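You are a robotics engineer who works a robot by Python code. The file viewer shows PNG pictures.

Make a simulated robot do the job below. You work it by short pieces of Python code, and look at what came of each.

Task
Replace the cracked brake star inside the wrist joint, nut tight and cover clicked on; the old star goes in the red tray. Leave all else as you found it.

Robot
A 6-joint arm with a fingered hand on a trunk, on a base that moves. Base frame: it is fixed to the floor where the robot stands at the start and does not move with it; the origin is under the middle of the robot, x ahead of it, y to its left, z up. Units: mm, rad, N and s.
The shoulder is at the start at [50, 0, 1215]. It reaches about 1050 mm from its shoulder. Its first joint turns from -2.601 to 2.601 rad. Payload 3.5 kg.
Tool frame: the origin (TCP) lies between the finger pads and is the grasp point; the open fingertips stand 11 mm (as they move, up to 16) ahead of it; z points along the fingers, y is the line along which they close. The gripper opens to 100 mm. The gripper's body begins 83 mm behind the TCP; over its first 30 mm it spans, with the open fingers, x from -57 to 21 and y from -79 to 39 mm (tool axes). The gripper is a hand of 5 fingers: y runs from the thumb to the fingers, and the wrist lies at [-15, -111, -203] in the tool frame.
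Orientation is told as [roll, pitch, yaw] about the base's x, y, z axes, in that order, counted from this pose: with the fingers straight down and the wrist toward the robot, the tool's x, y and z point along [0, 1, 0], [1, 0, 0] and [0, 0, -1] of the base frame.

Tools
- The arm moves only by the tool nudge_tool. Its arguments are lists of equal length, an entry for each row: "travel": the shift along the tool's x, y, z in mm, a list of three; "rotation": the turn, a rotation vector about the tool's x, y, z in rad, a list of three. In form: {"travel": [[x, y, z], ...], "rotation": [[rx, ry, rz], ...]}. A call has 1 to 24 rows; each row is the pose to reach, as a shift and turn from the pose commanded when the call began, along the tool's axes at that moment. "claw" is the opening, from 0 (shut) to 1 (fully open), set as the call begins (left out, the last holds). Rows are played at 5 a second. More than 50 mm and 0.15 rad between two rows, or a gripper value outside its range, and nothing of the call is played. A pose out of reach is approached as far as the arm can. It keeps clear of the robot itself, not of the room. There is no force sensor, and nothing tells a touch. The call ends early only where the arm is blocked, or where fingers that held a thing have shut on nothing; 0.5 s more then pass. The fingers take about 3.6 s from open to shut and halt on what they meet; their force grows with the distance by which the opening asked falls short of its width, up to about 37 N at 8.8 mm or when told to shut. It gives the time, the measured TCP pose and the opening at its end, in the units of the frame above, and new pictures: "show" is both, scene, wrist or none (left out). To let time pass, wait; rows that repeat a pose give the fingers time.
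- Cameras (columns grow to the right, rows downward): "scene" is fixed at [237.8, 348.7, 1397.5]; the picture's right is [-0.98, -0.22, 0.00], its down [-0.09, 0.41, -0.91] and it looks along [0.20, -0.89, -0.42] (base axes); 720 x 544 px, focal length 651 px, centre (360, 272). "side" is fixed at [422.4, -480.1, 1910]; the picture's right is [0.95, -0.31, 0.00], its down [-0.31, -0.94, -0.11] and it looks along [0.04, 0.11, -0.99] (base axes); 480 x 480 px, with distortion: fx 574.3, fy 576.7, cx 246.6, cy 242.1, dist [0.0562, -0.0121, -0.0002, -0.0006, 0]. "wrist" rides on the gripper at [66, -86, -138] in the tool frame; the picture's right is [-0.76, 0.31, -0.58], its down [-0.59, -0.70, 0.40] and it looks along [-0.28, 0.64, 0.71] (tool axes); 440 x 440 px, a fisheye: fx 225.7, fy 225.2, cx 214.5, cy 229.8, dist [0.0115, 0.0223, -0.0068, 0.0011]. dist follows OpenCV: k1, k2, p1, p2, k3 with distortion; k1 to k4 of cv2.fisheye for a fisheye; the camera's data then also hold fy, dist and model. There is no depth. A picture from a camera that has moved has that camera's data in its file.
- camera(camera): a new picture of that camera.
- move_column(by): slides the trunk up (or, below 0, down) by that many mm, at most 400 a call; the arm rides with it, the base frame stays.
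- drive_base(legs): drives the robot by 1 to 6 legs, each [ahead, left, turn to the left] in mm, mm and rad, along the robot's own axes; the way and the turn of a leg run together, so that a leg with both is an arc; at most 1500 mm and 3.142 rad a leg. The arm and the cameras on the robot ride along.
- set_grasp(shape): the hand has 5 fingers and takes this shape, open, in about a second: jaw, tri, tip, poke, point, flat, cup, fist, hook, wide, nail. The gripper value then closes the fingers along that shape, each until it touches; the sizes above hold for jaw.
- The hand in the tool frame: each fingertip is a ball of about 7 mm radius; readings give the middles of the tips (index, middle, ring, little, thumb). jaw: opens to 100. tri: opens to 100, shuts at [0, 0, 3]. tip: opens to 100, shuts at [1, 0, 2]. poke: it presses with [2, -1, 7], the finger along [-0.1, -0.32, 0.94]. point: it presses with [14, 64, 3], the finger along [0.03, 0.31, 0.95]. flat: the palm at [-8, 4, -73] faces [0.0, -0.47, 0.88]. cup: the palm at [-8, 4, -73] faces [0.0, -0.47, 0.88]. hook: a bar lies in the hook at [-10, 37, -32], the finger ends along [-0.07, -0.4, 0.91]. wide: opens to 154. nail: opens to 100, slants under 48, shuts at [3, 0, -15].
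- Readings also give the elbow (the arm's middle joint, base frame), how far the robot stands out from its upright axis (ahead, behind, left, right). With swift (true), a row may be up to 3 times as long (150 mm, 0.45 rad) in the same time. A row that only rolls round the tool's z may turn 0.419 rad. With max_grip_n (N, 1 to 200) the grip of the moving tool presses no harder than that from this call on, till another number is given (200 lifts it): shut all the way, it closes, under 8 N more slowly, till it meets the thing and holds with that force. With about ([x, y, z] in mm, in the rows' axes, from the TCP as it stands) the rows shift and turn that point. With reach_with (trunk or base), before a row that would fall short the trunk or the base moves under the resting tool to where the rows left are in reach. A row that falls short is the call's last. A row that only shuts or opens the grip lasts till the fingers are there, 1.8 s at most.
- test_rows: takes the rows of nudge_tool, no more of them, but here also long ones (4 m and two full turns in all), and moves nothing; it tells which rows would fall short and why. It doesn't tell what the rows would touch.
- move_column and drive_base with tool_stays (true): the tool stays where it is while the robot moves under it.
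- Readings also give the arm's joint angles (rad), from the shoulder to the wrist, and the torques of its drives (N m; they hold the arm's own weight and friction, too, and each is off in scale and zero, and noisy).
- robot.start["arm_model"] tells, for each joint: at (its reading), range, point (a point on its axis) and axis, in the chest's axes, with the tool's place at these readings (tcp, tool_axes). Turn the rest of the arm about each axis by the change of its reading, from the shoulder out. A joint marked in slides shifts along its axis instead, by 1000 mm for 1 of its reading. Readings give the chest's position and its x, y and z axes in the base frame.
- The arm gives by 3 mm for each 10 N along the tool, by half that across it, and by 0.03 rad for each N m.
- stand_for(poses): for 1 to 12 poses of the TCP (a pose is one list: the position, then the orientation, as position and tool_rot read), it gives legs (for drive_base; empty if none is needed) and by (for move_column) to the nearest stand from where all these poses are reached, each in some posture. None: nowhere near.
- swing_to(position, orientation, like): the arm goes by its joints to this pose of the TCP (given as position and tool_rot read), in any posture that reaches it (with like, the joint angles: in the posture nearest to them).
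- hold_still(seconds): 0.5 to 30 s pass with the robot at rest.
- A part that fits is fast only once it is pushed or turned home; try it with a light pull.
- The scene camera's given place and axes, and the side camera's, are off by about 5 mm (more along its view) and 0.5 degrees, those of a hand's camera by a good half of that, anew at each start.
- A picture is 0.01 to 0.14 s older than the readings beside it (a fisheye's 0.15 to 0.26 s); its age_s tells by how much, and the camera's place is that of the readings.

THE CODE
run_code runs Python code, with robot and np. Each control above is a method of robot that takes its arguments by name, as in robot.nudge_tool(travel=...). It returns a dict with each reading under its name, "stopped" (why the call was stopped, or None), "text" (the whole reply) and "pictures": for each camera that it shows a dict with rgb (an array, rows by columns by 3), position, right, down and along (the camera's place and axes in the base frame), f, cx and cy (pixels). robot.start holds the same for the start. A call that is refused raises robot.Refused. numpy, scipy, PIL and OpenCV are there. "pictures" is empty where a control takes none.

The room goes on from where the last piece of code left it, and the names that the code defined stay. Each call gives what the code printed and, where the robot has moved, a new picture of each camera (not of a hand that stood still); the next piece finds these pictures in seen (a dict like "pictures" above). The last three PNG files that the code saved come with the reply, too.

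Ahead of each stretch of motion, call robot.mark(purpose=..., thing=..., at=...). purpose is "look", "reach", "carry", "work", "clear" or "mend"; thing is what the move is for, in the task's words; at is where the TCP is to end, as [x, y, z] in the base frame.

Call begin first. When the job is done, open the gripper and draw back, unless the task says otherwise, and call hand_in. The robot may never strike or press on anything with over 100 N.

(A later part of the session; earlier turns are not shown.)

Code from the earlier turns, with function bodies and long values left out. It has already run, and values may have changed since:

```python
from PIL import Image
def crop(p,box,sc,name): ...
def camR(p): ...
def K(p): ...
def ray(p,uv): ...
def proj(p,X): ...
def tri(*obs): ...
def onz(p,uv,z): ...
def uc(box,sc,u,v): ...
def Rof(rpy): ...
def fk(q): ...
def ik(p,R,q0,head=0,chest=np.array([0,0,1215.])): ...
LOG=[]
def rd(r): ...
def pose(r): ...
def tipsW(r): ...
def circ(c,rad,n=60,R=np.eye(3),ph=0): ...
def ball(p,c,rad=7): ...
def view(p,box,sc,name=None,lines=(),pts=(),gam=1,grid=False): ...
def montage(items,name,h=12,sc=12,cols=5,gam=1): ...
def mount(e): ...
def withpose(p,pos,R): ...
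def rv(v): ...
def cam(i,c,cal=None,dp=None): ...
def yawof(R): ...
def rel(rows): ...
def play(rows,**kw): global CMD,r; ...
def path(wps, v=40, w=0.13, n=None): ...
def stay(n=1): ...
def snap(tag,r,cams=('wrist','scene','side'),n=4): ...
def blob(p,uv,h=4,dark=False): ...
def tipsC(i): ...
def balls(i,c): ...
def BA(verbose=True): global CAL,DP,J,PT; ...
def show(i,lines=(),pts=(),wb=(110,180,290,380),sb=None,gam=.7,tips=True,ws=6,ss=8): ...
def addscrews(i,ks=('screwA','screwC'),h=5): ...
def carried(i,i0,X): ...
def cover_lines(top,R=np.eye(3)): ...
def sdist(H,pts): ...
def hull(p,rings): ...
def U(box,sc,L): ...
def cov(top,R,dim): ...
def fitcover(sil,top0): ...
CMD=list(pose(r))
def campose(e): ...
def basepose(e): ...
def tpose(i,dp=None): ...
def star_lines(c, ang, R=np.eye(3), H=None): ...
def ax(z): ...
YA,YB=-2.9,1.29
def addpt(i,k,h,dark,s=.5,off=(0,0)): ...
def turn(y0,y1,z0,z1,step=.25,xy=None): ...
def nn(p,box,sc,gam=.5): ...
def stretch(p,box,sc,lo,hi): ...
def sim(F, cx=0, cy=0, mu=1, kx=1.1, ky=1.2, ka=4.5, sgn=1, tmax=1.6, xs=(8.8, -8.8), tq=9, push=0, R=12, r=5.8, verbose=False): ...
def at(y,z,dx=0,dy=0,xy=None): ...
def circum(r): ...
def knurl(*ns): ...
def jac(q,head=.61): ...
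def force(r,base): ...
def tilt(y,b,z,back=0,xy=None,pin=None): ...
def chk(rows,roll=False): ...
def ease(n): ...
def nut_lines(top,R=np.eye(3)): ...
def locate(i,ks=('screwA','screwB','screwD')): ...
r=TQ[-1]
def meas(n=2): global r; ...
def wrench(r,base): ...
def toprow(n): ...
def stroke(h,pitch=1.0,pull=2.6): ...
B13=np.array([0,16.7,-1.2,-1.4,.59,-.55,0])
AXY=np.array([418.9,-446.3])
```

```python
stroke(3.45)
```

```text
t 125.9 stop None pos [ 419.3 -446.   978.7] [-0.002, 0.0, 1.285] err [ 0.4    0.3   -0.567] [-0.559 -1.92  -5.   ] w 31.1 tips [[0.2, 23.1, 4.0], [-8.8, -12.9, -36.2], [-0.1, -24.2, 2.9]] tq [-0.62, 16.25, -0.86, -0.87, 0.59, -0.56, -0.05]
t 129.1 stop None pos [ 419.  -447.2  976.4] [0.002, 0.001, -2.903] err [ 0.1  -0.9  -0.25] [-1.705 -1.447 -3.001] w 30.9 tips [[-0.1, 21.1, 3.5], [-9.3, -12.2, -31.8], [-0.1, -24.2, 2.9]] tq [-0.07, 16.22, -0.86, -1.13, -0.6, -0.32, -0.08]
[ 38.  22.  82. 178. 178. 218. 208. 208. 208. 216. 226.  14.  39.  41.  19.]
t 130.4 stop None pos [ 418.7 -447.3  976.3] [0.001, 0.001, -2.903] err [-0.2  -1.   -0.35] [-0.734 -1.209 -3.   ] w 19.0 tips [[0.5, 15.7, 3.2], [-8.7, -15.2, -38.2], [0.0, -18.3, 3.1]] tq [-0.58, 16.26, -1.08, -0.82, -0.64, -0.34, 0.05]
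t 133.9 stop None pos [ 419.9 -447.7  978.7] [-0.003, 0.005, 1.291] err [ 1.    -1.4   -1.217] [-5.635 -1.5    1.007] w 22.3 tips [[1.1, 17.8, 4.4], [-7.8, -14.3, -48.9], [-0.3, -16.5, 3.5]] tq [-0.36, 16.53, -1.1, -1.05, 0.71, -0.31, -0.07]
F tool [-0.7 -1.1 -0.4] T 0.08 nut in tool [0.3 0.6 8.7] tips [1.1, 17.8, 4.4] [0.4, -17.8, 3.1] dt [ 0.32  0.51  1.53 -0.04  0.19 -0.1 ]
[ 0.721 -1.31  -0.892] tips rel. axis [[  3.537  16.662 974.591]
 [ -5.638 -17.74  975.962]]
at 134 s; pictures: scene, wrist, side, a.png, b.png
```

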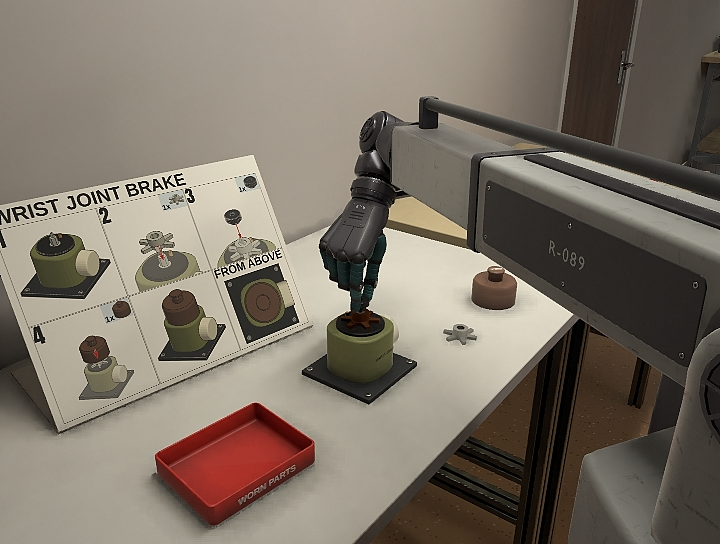

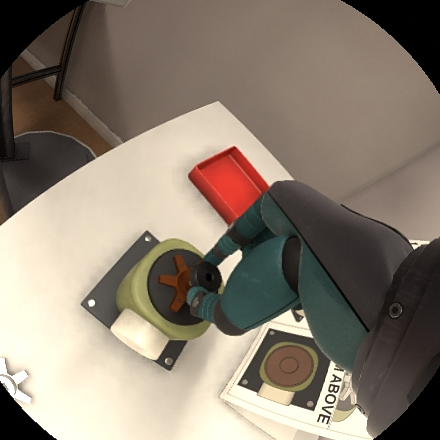

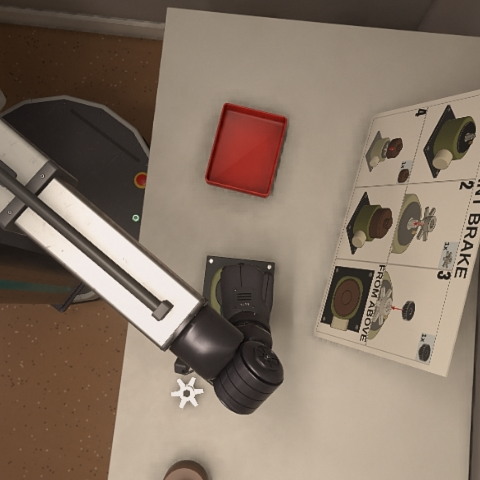

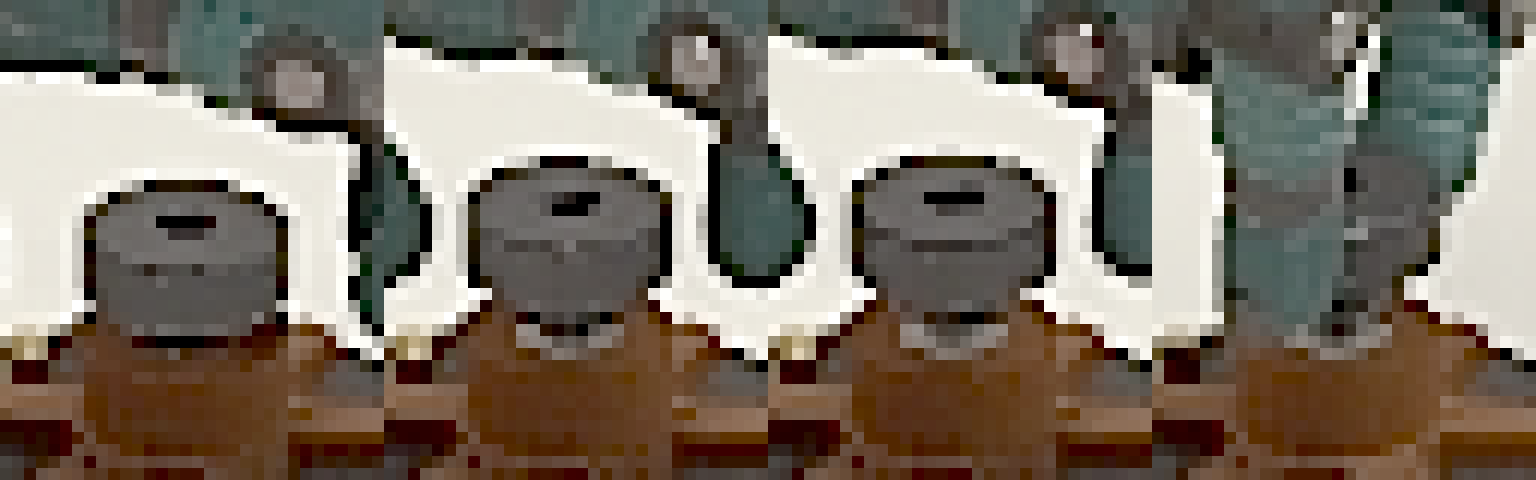

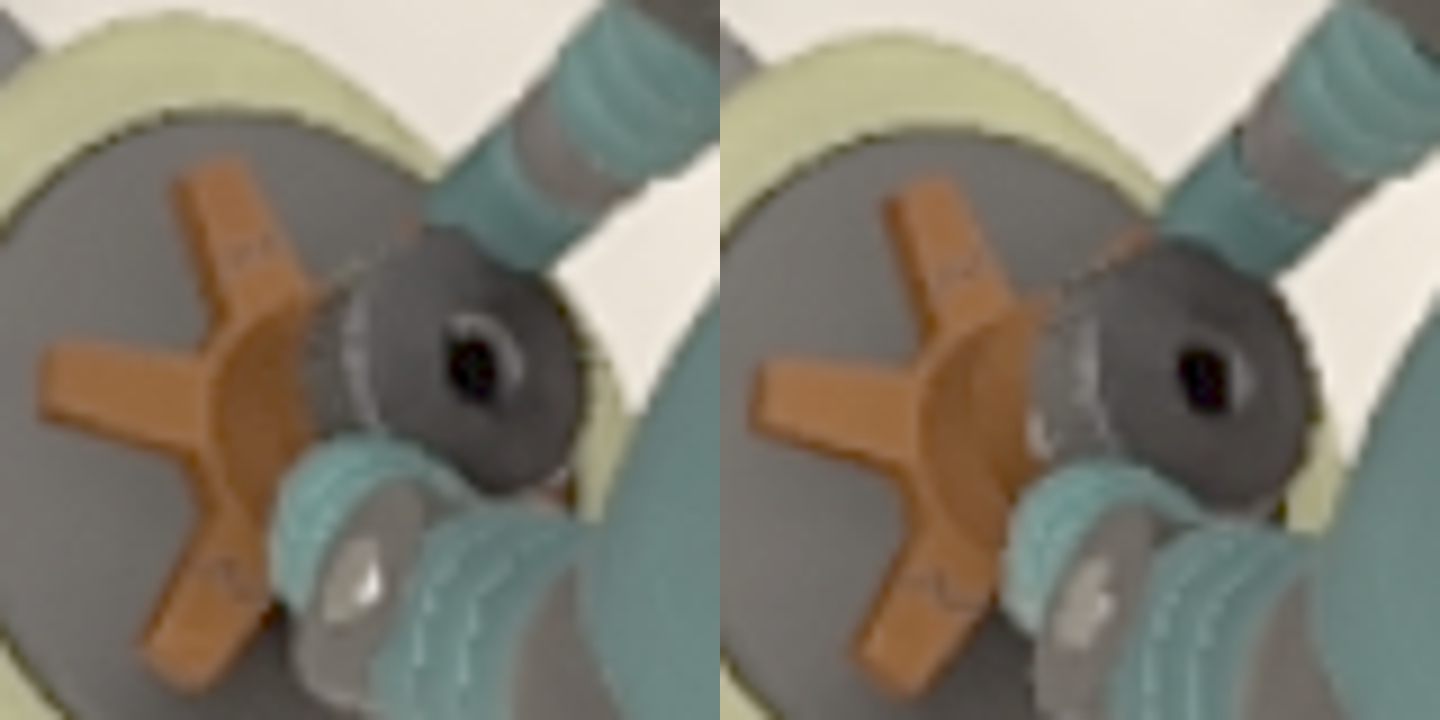

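```python
NUTP=np.array([285,-492.])
robot.mark(purpose='carry',thing='nut',at=[*NUTP,873.5])
play([at(YB,z) for z in (982,986,992,1000)])
if r['grip_width']>14 and not r['stopped']:
    play(chk(path([[385,-458,1010,1.0],[305,-485,985,.5],[*NUTP,925,.2],[*NUTP,884,.2]],v=28,w=.12)))
meas(1);d=snap('nut over table',r,n=4);i=len(LOG)-1;print(tpose(i)[0]-CMD[0])
tp=tpose(i)[0]+[0,0,.7]
show(i,nut_lines(tp),[tp],wb=(160,225,250,325),ws=10,gam=.6)
```

```text
t 135.7 stop None pos [ 419.  -445.9  999.7] [0.003, 0.002, 1.29] err [ 0.1  0.4 -0.3] [-1.09   3.437 -0.003] w 22.2 tips [[0.0, 16.5, 3.1], [-8.7, -15.9, -48.2], [0.4, -17.8, 3.1]] tq [0.15, 16.92, -1.03, -0.83, 0.68, -0.57, 0.02]
t 138.7 stop None pos [ 285.  -490.2  883.5] [-0.003, 0.0, 0.206] err [ 0.   1.8 -0.5] [-2.938 -0.605  6.   ] w 19.4 tips [[0.9, 16.2, 3.5], [-7.9, -15.1, -49.2], [0.4, -17.8, 3.1]] tq [0.14, 13.96, -0.75, -5.82, 0.74, -0.03, 0.01]
[-0.879  2.349 -0.071]
boxes (160, 225, 250, 325) 10 [395. 302. 515. 422.] 8
at 139 s; pictures: scene, wrist, side, a.png, b.png
```

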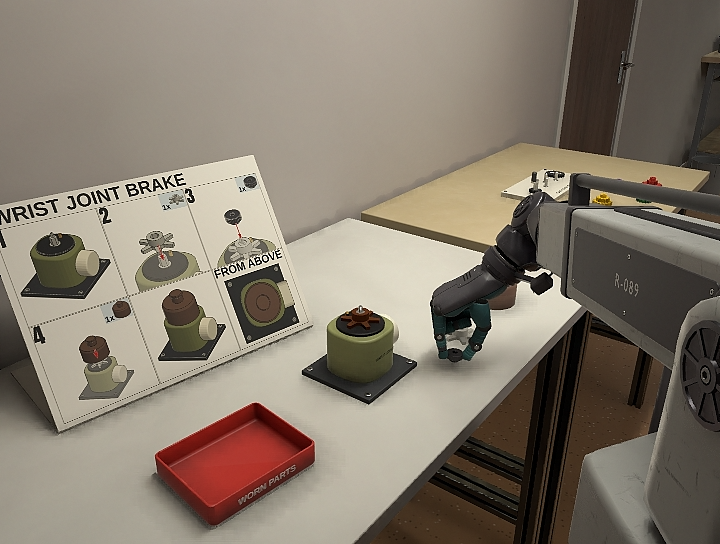

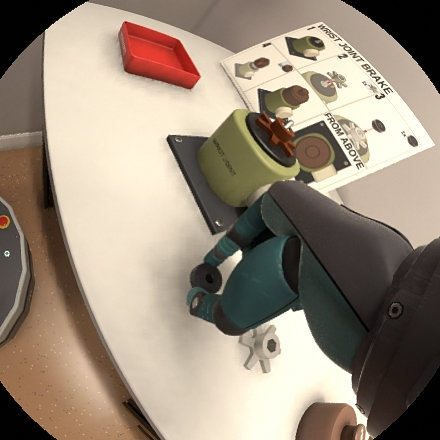

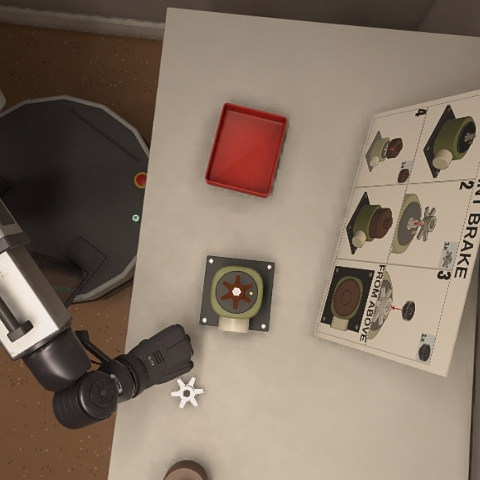

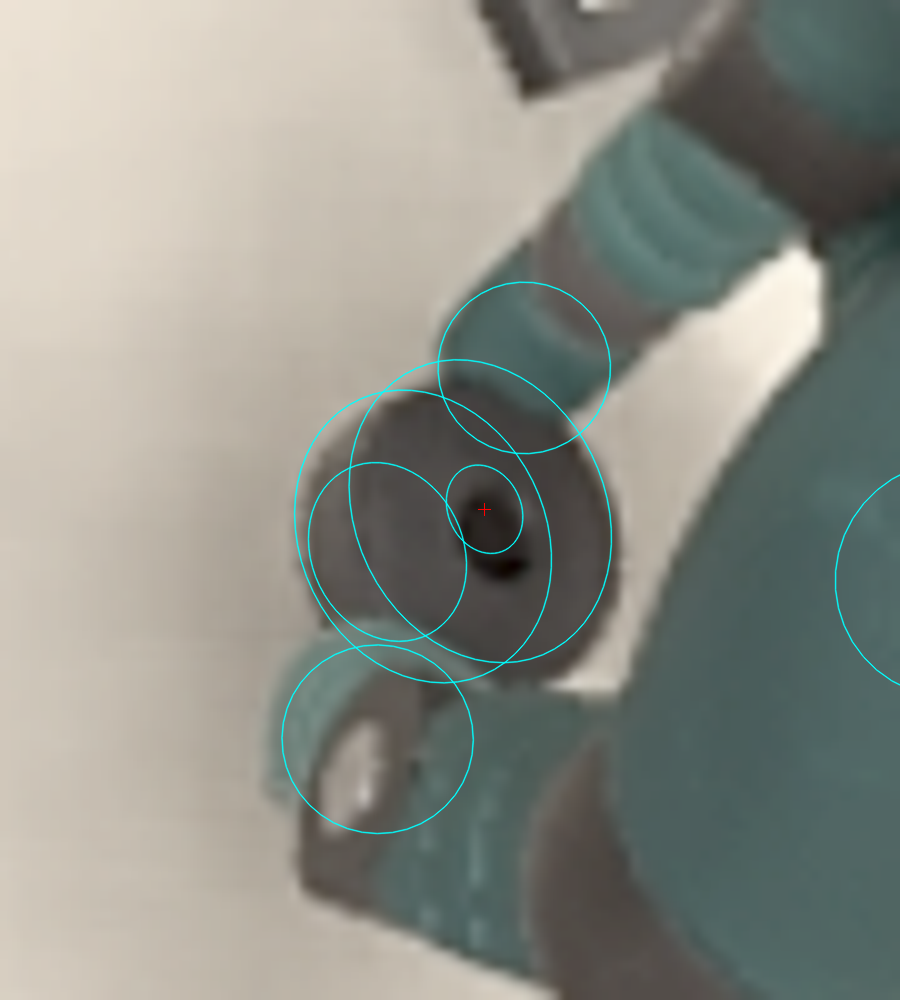

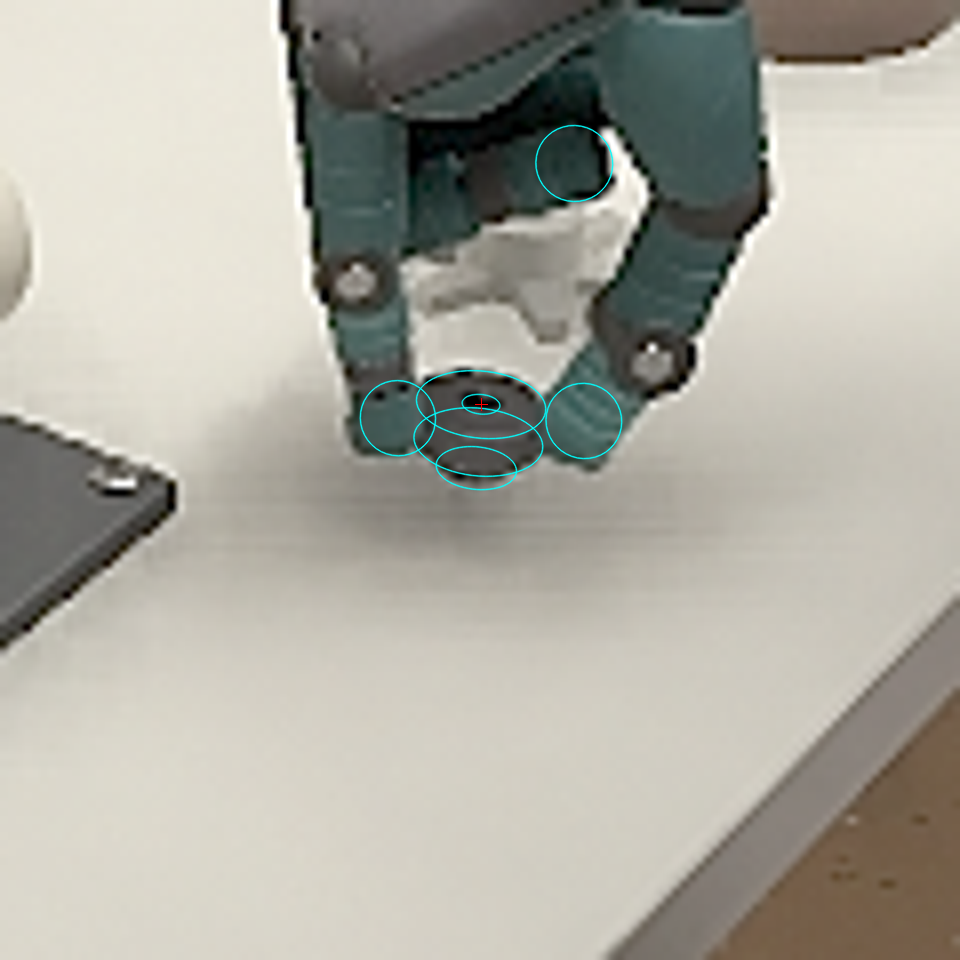

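```python
IN0=len(LOG)-1;B0=r['joint torques']
play([at(.2,z,xy=NUTP) for z in (879,875,872.8,872)]);meas(1);wrench(r,B0)
robot.mark(purpose='clear',thing='nut',at=[*NUTP,872])
play(stay(1),claw=.36);meas(1);wrench(r,B0)
d=snap('nut on table',r,n=4);i=len(LOG)-1;IN1=i
tp=np.r_[tpose(i)[0][:2],873.2]
show(i,nut_lines(tp),[tp],wb=(160,225,250,325),ws=8,gam=.6)
A=view(cam(i,'side'),(210,265,264,319),12,gam=.8);B=view(cam(i,'scene'),(333,290,387,344),12,gam=.6);C=view(cam(IN0,'wrist'),(250,102,304,156),12,gam=.7)
Image.fromarray(np.hstack([A,B,C])).save('c.png')
```

```text
t 140.4 stop None pos [ 286.  -491.1  872.4] [-0.002, 0.001, 0.195] err [1.  0.9 0.4] [-2.157  0.588 -4.999] w 20.3 tips [[0.5, 16.5, 2.4], [-7.8, -14.9, -48.1], [1.0, -18.2, 2.8]] tq [-1.19, 12.29, -1.14, -5.18, 0.65, 0.04, -0.17]
F tool [-0.3 -0.5  1.8] T 0.06 nut in tool [ 17.3 139.8 -97.4] tips [1.9, 15.6, 2.3] [1.0, -18.2, 2.8] dt [ 0.18 -0.75  0.7  -0.33  0.1  -0.06]
t 142.6 stop None pos [ 286.2 -491.2  872.1] [-0.002, 0.001, 0.195] err [1.2 0.8 0.1] [-2.157  0.588 -4.999] w 37.8 tips [[-0.3, 24.8, 4.3], [-9.1, -11.4, -34.4], [-0.5, -28.7, 2.5]] tq [0.01, 13.27, -1.36, -5.05, 0.37, -0.04, -0.03]
F tool [-0.3  0.7  2.1] T 0.06 nut in tool [ 17.  140.2 -97.8] tips [-0.3, 24.8, 4.3] [-0.4, -28.0, 2.8] dt [-0.58 -0.8   0.98 -0.14  0.08 -0.03]
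boxes (160, 225, 250, 325) 8 [393. 308. 513. 428.] 8
at 143 s; pictures: scene, wrist, side, a.png, b.png, c.png
```

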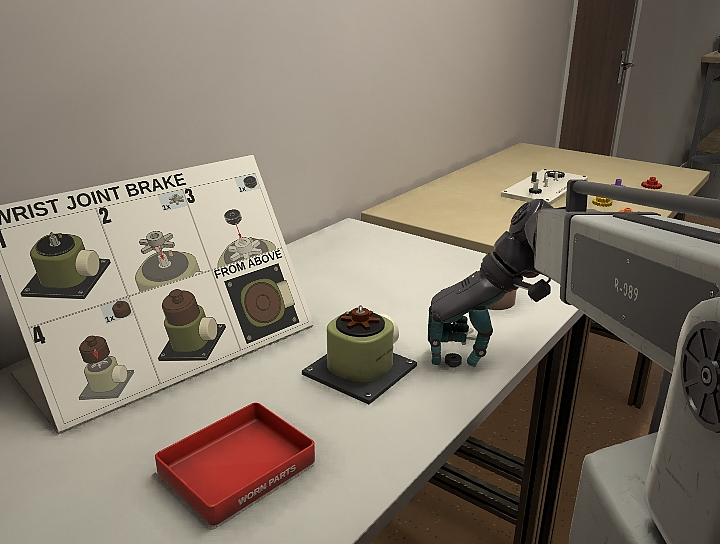

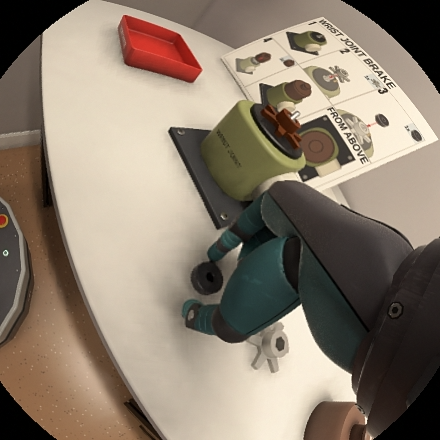

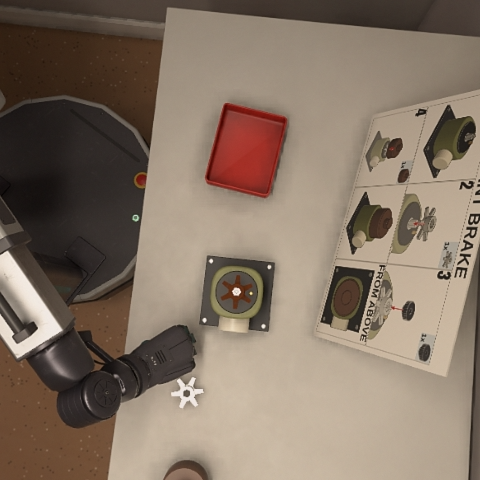

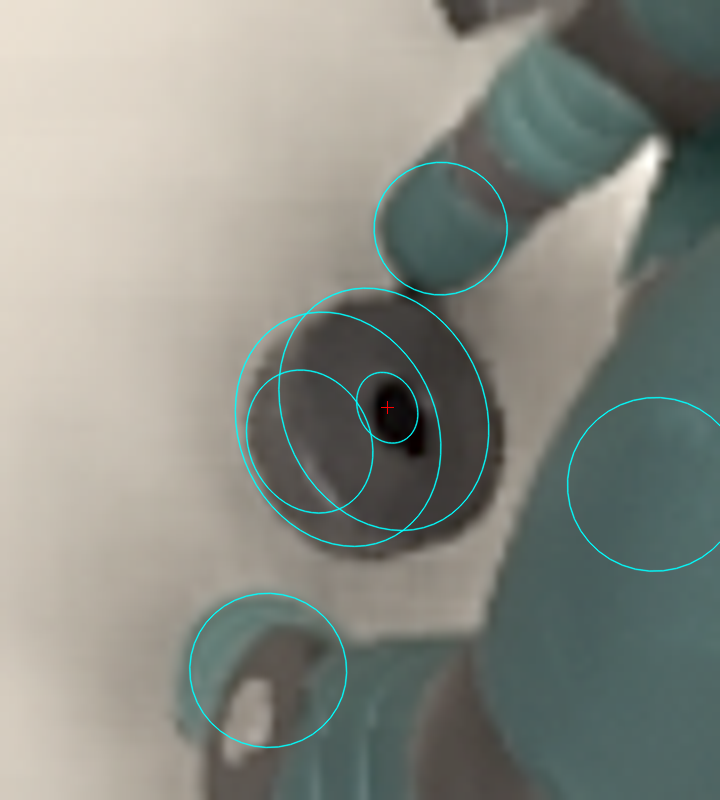

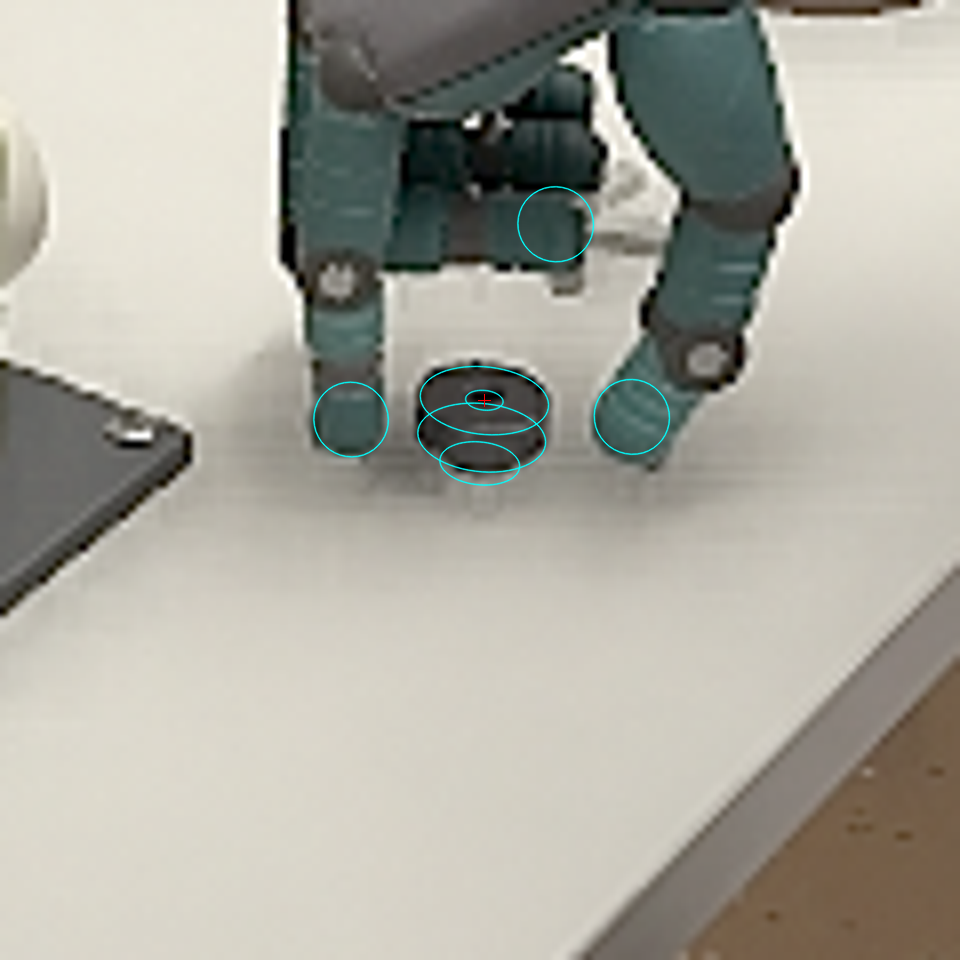

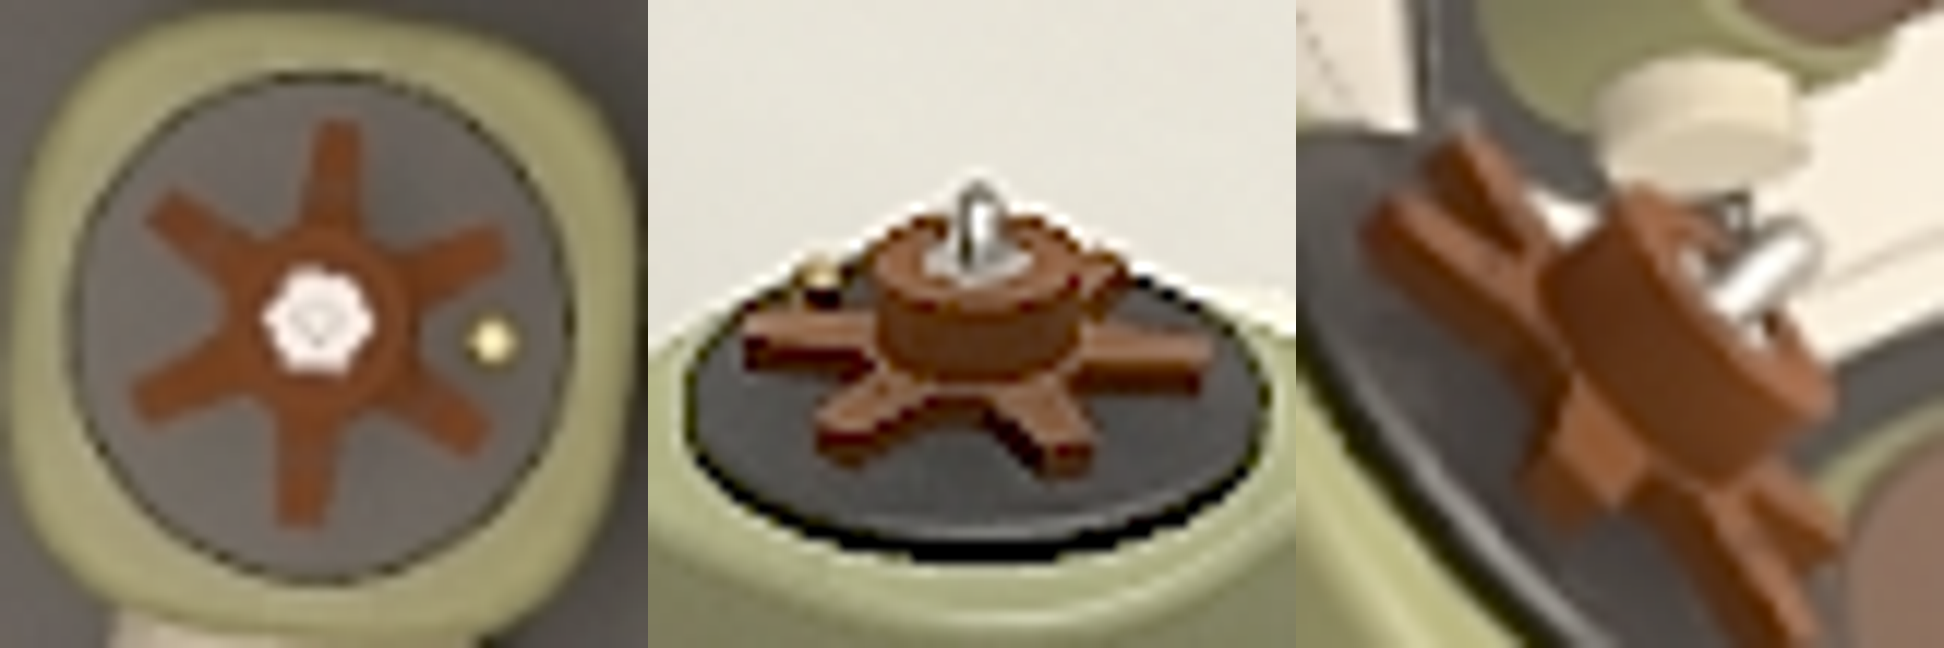

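```python
YS=np.radians(36);AS=np.array([419.2,-446.6])
robot.mark(purpose='reach',thing='cracked brake star',at=[*AS,958.8])
play(chk(path([[286,-492,905,.22],[320,-482,975,.35],[395,-455,1000,.58],[*AS,980,YS],[*AS,958.8,YS]],v=26,w=.12)))
meas(1);BS=r['joint torques'];d=snap('old star open',r,n=8);i=len(LOG)-1;IOS=i
addscrews(i,('screwA','screwC'),7);BA(False);locate(i)
show(i,star_lines(ax(959.9),np.radians(6)),PT.values(),wb=(140,215,260,335),ws=9,gam=.6)
```

```text
t 146.0 stop None pos [ 419.  -447.   959.1] [0.0, 0.002, 0.627] err [-0.2 -0.4  0.3] [-1.175  1.619 -1.319] w 36.4 tips [[-0.3, 24.8, 4.3], [-9.6, -10.8, -32.9], [-0.4, -26.0, 1.6]] tq [-0.19, 15.95, -1.25, -2.59, 0.89, -0.21, -0.09]
40 screwA [115.516 243.988] [-1.234  0.65 ]
40 screwC [115.176 345.466] [-0.861  0.438]
[ 0.451 -0.301  1.302] tips rel. axis [[ 20.087  14.241 955.773]
 [-21.033 -15.584 958.531]]
boxes (140, 215, 260, 335) 9 [300. 261. 420. 381.] 8
at 146 s; pictures: scene, wrist, side, a.png, b.png
```

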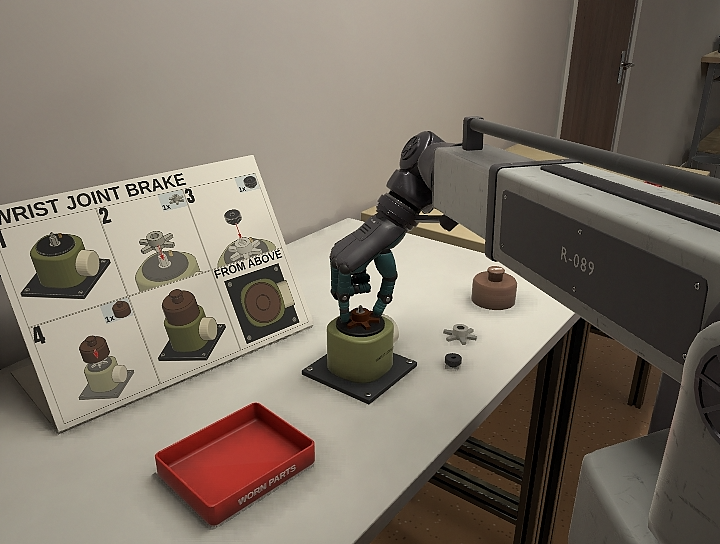

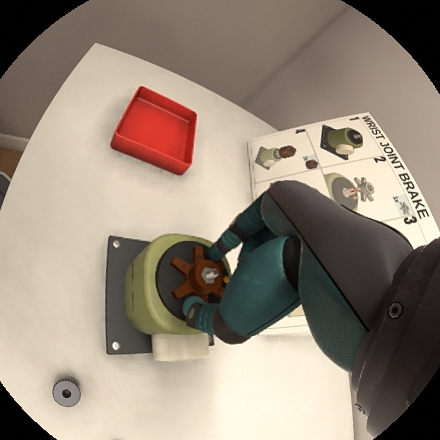

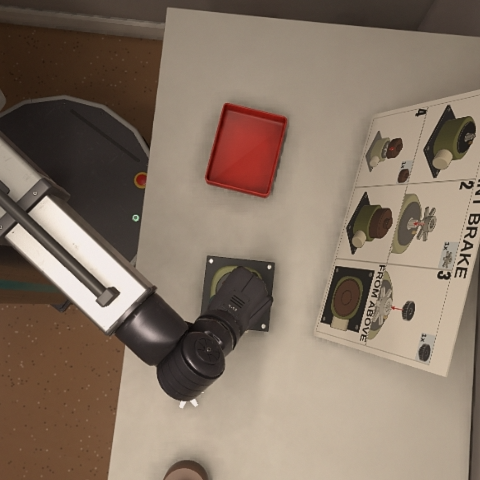

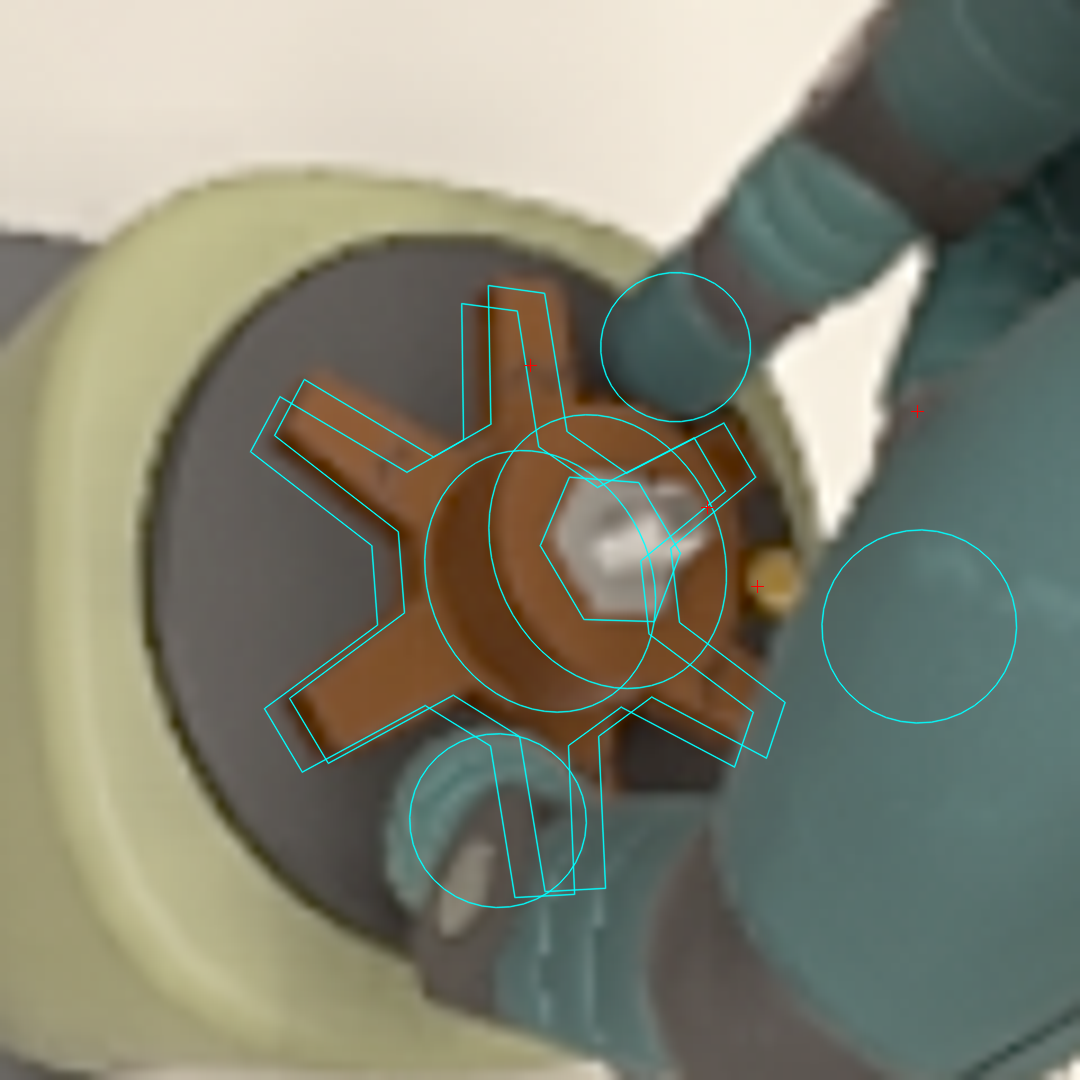

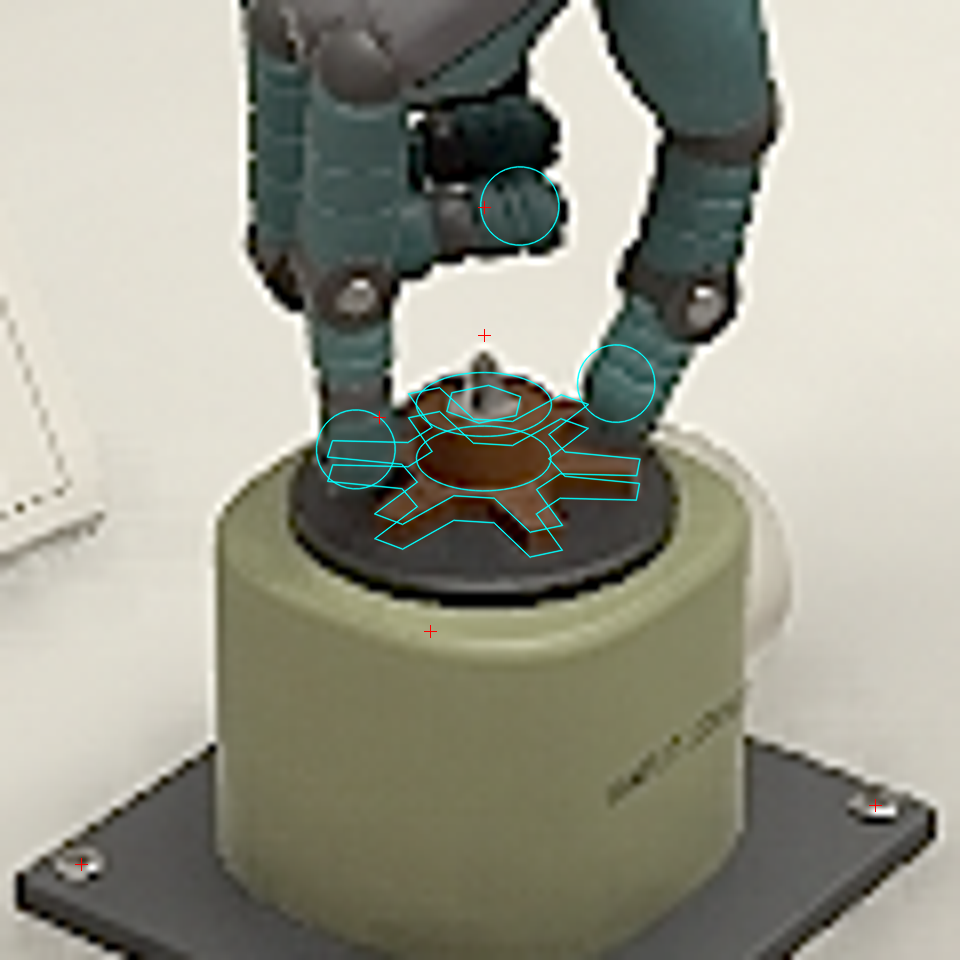

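```python
robot.mark(purpose='work',thing='cracked brake star',at=[*AS,992])
play(stay(1),claw=0,max_grip_n=12)
meas(1);d=snap('old star grip',r,n=6);IOG=len(LOG)-1
play([at(YS,z,xy=AS) for z in (961,965,970,976,983,989,992)])
meas(1);wrench(r,BS);d=snap('old star up',r,n=8);i=len(LOG)-1;IOU=i
show(i,star_lines(carried(i,IOG,ax(959.9)),np.radians(6)),PT.values(),wb=(130,215,260,345),ws=8,gam=.6)
```

```text
t 148.0 stop None pos [ 419.6 -446.6  958.9] [0.0, 0.002, 0.627] err [0.4 0.  0.1] [-1.175  1.619 -1.319] w 23.0 tips [[-0.2, 18.1, 4.2], [-9.3, -14.4, -38.7], [0.1, -17.9, 2.6]] tq [1.33, 15.48, -1.0, -0.92, 0.56, -0.07, -0.08]
t 150.3 stop None pos [ 421.1 -446.6  992.2] [0.0, 0.002, 0.627] err [1.9 0.  0.2] [-1.175  1.619 -1.319] w 25.2 tips [[1.7, 16.8, 3.3], [-8.6, -15.6, -49.2], [0.8, -17.9, 1.6]] tq [-0.41, 15.42, -0.97, -0.67, 0.94, -0.14, 0.01]
F tool [-0.7  0.2  0.2] T -0.08 nut in tool [ 0.4 -1.2 22. ] tips [1.7, 16.8, 3.3] [0.0, -17.7, 1.6] dt [ 0.28 -0.39  1.79  0.13 -0.02  0.03]
boxes (130, 215, 260, 345) 8 [299. 241. 419. 361.] 8
at 151 s; pictures: scene, wrist, side, a.png, b.png
```

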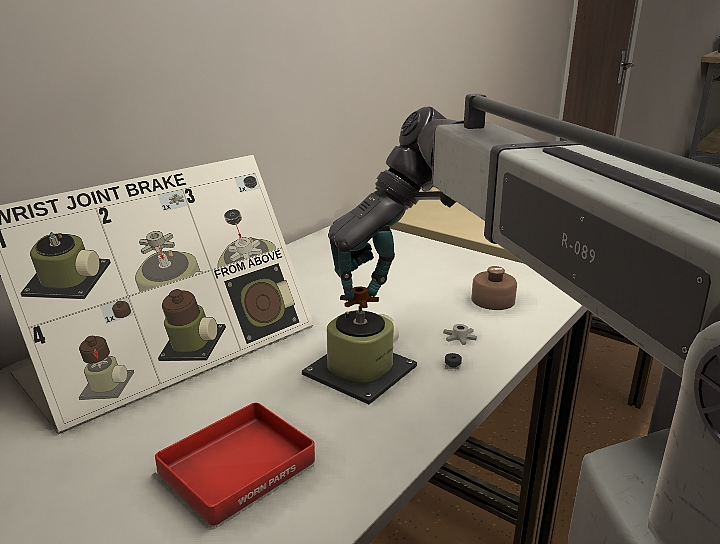

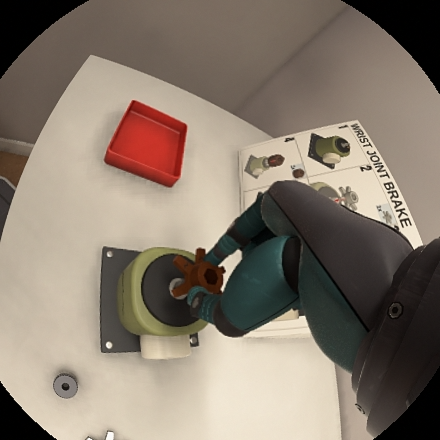

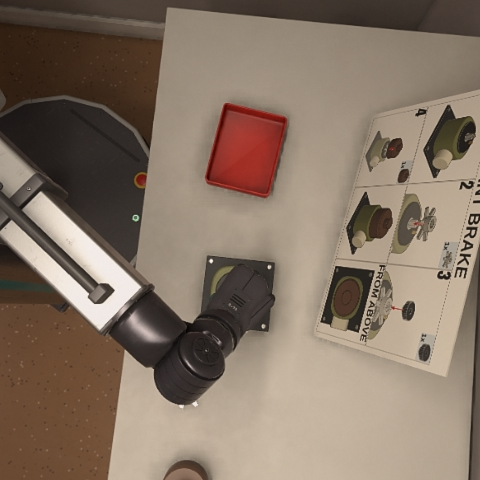

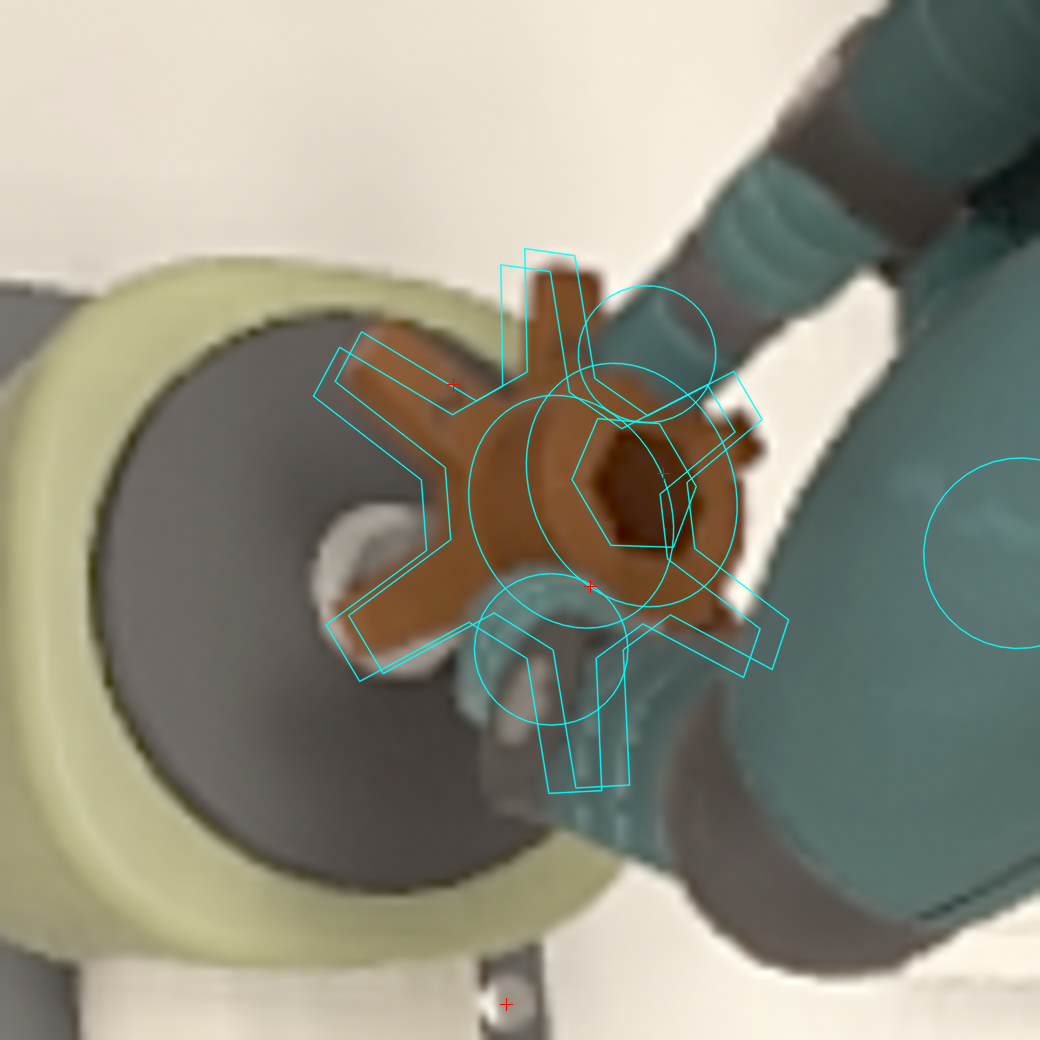

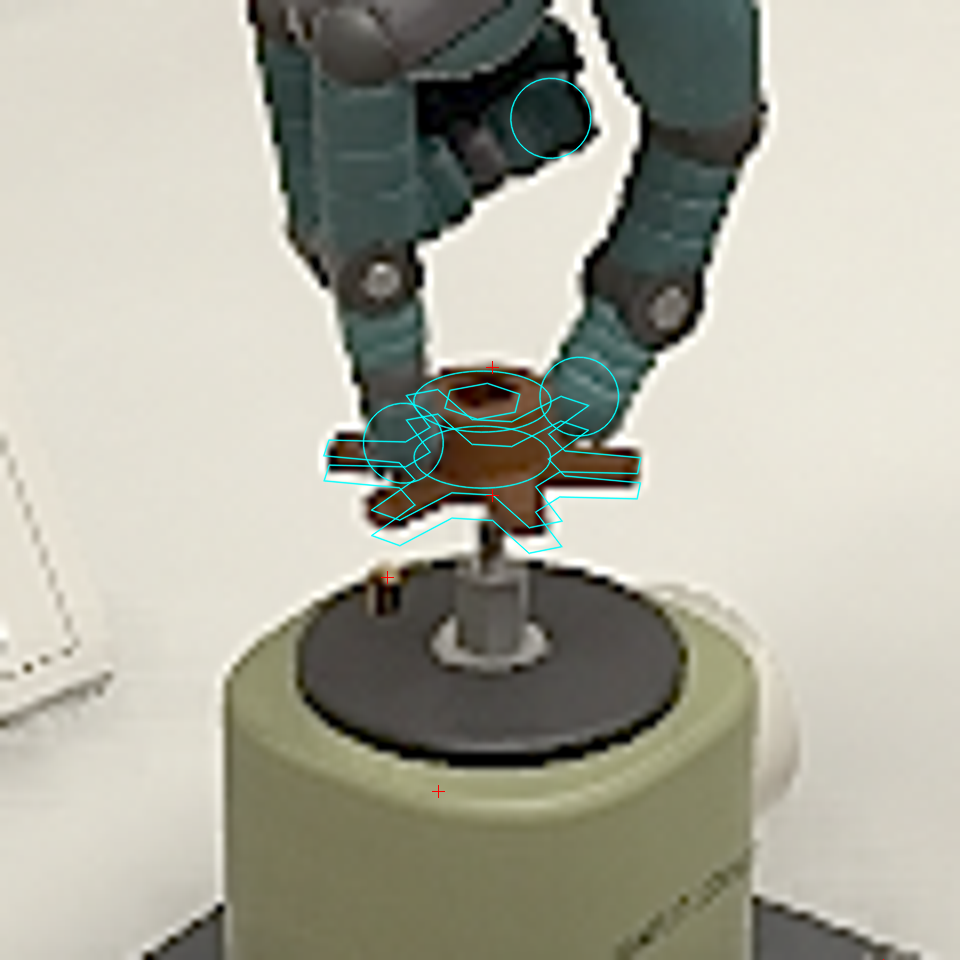

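```python
TR=np.mean([onz(cam(0,'side'),u,893) for u in ((224,102),(289,118),(271,198),(205,181))],0);print(TR)
robot.mark(purpose='carry',thing='cracked brake star',at=[TR[0],TR[1],878])
play(chk(path([[440,-395,1000,YS],[TR[0]-15,TR[1]-35,975,YS],[TR[0],TR[1],925,YS],[TR[0],TR[1],888,YS]],v=30)))
meas(1);B0=r['joint torques'];d=snap('over tray',r,n=6);i=len(LOG)-1;ITR=i
show(i,star_lines(carried(i,IOG,ax(959.9)),np.radians(6)),PT.values(),wb=(130,215,260,345),ws=8,gam=.6)
```

```text
[ 518.193 -209.852  893.   ]
t 153.9 stop None pos [ 519.3 -209.3  885.7] [0.0, 0.002, 0.627] err [ 1.107  0.552 -2.3  ] [-1.175  1.619 -1.319] w 24.8 tips [[1.1, 16.2, 2.4], [-8.6, -15.6, -49.2], [0.9, -18.0, 2.6]] tq [-0.36, 13.38, -0.69, -6.51, 0.76, 0.18, 0.04]
boxes (130, 215, 260, 345) 8 [174. 399. 294. 519.] 8
at 154 s; pictures: scene, wrist, side, a.png, b.png
```

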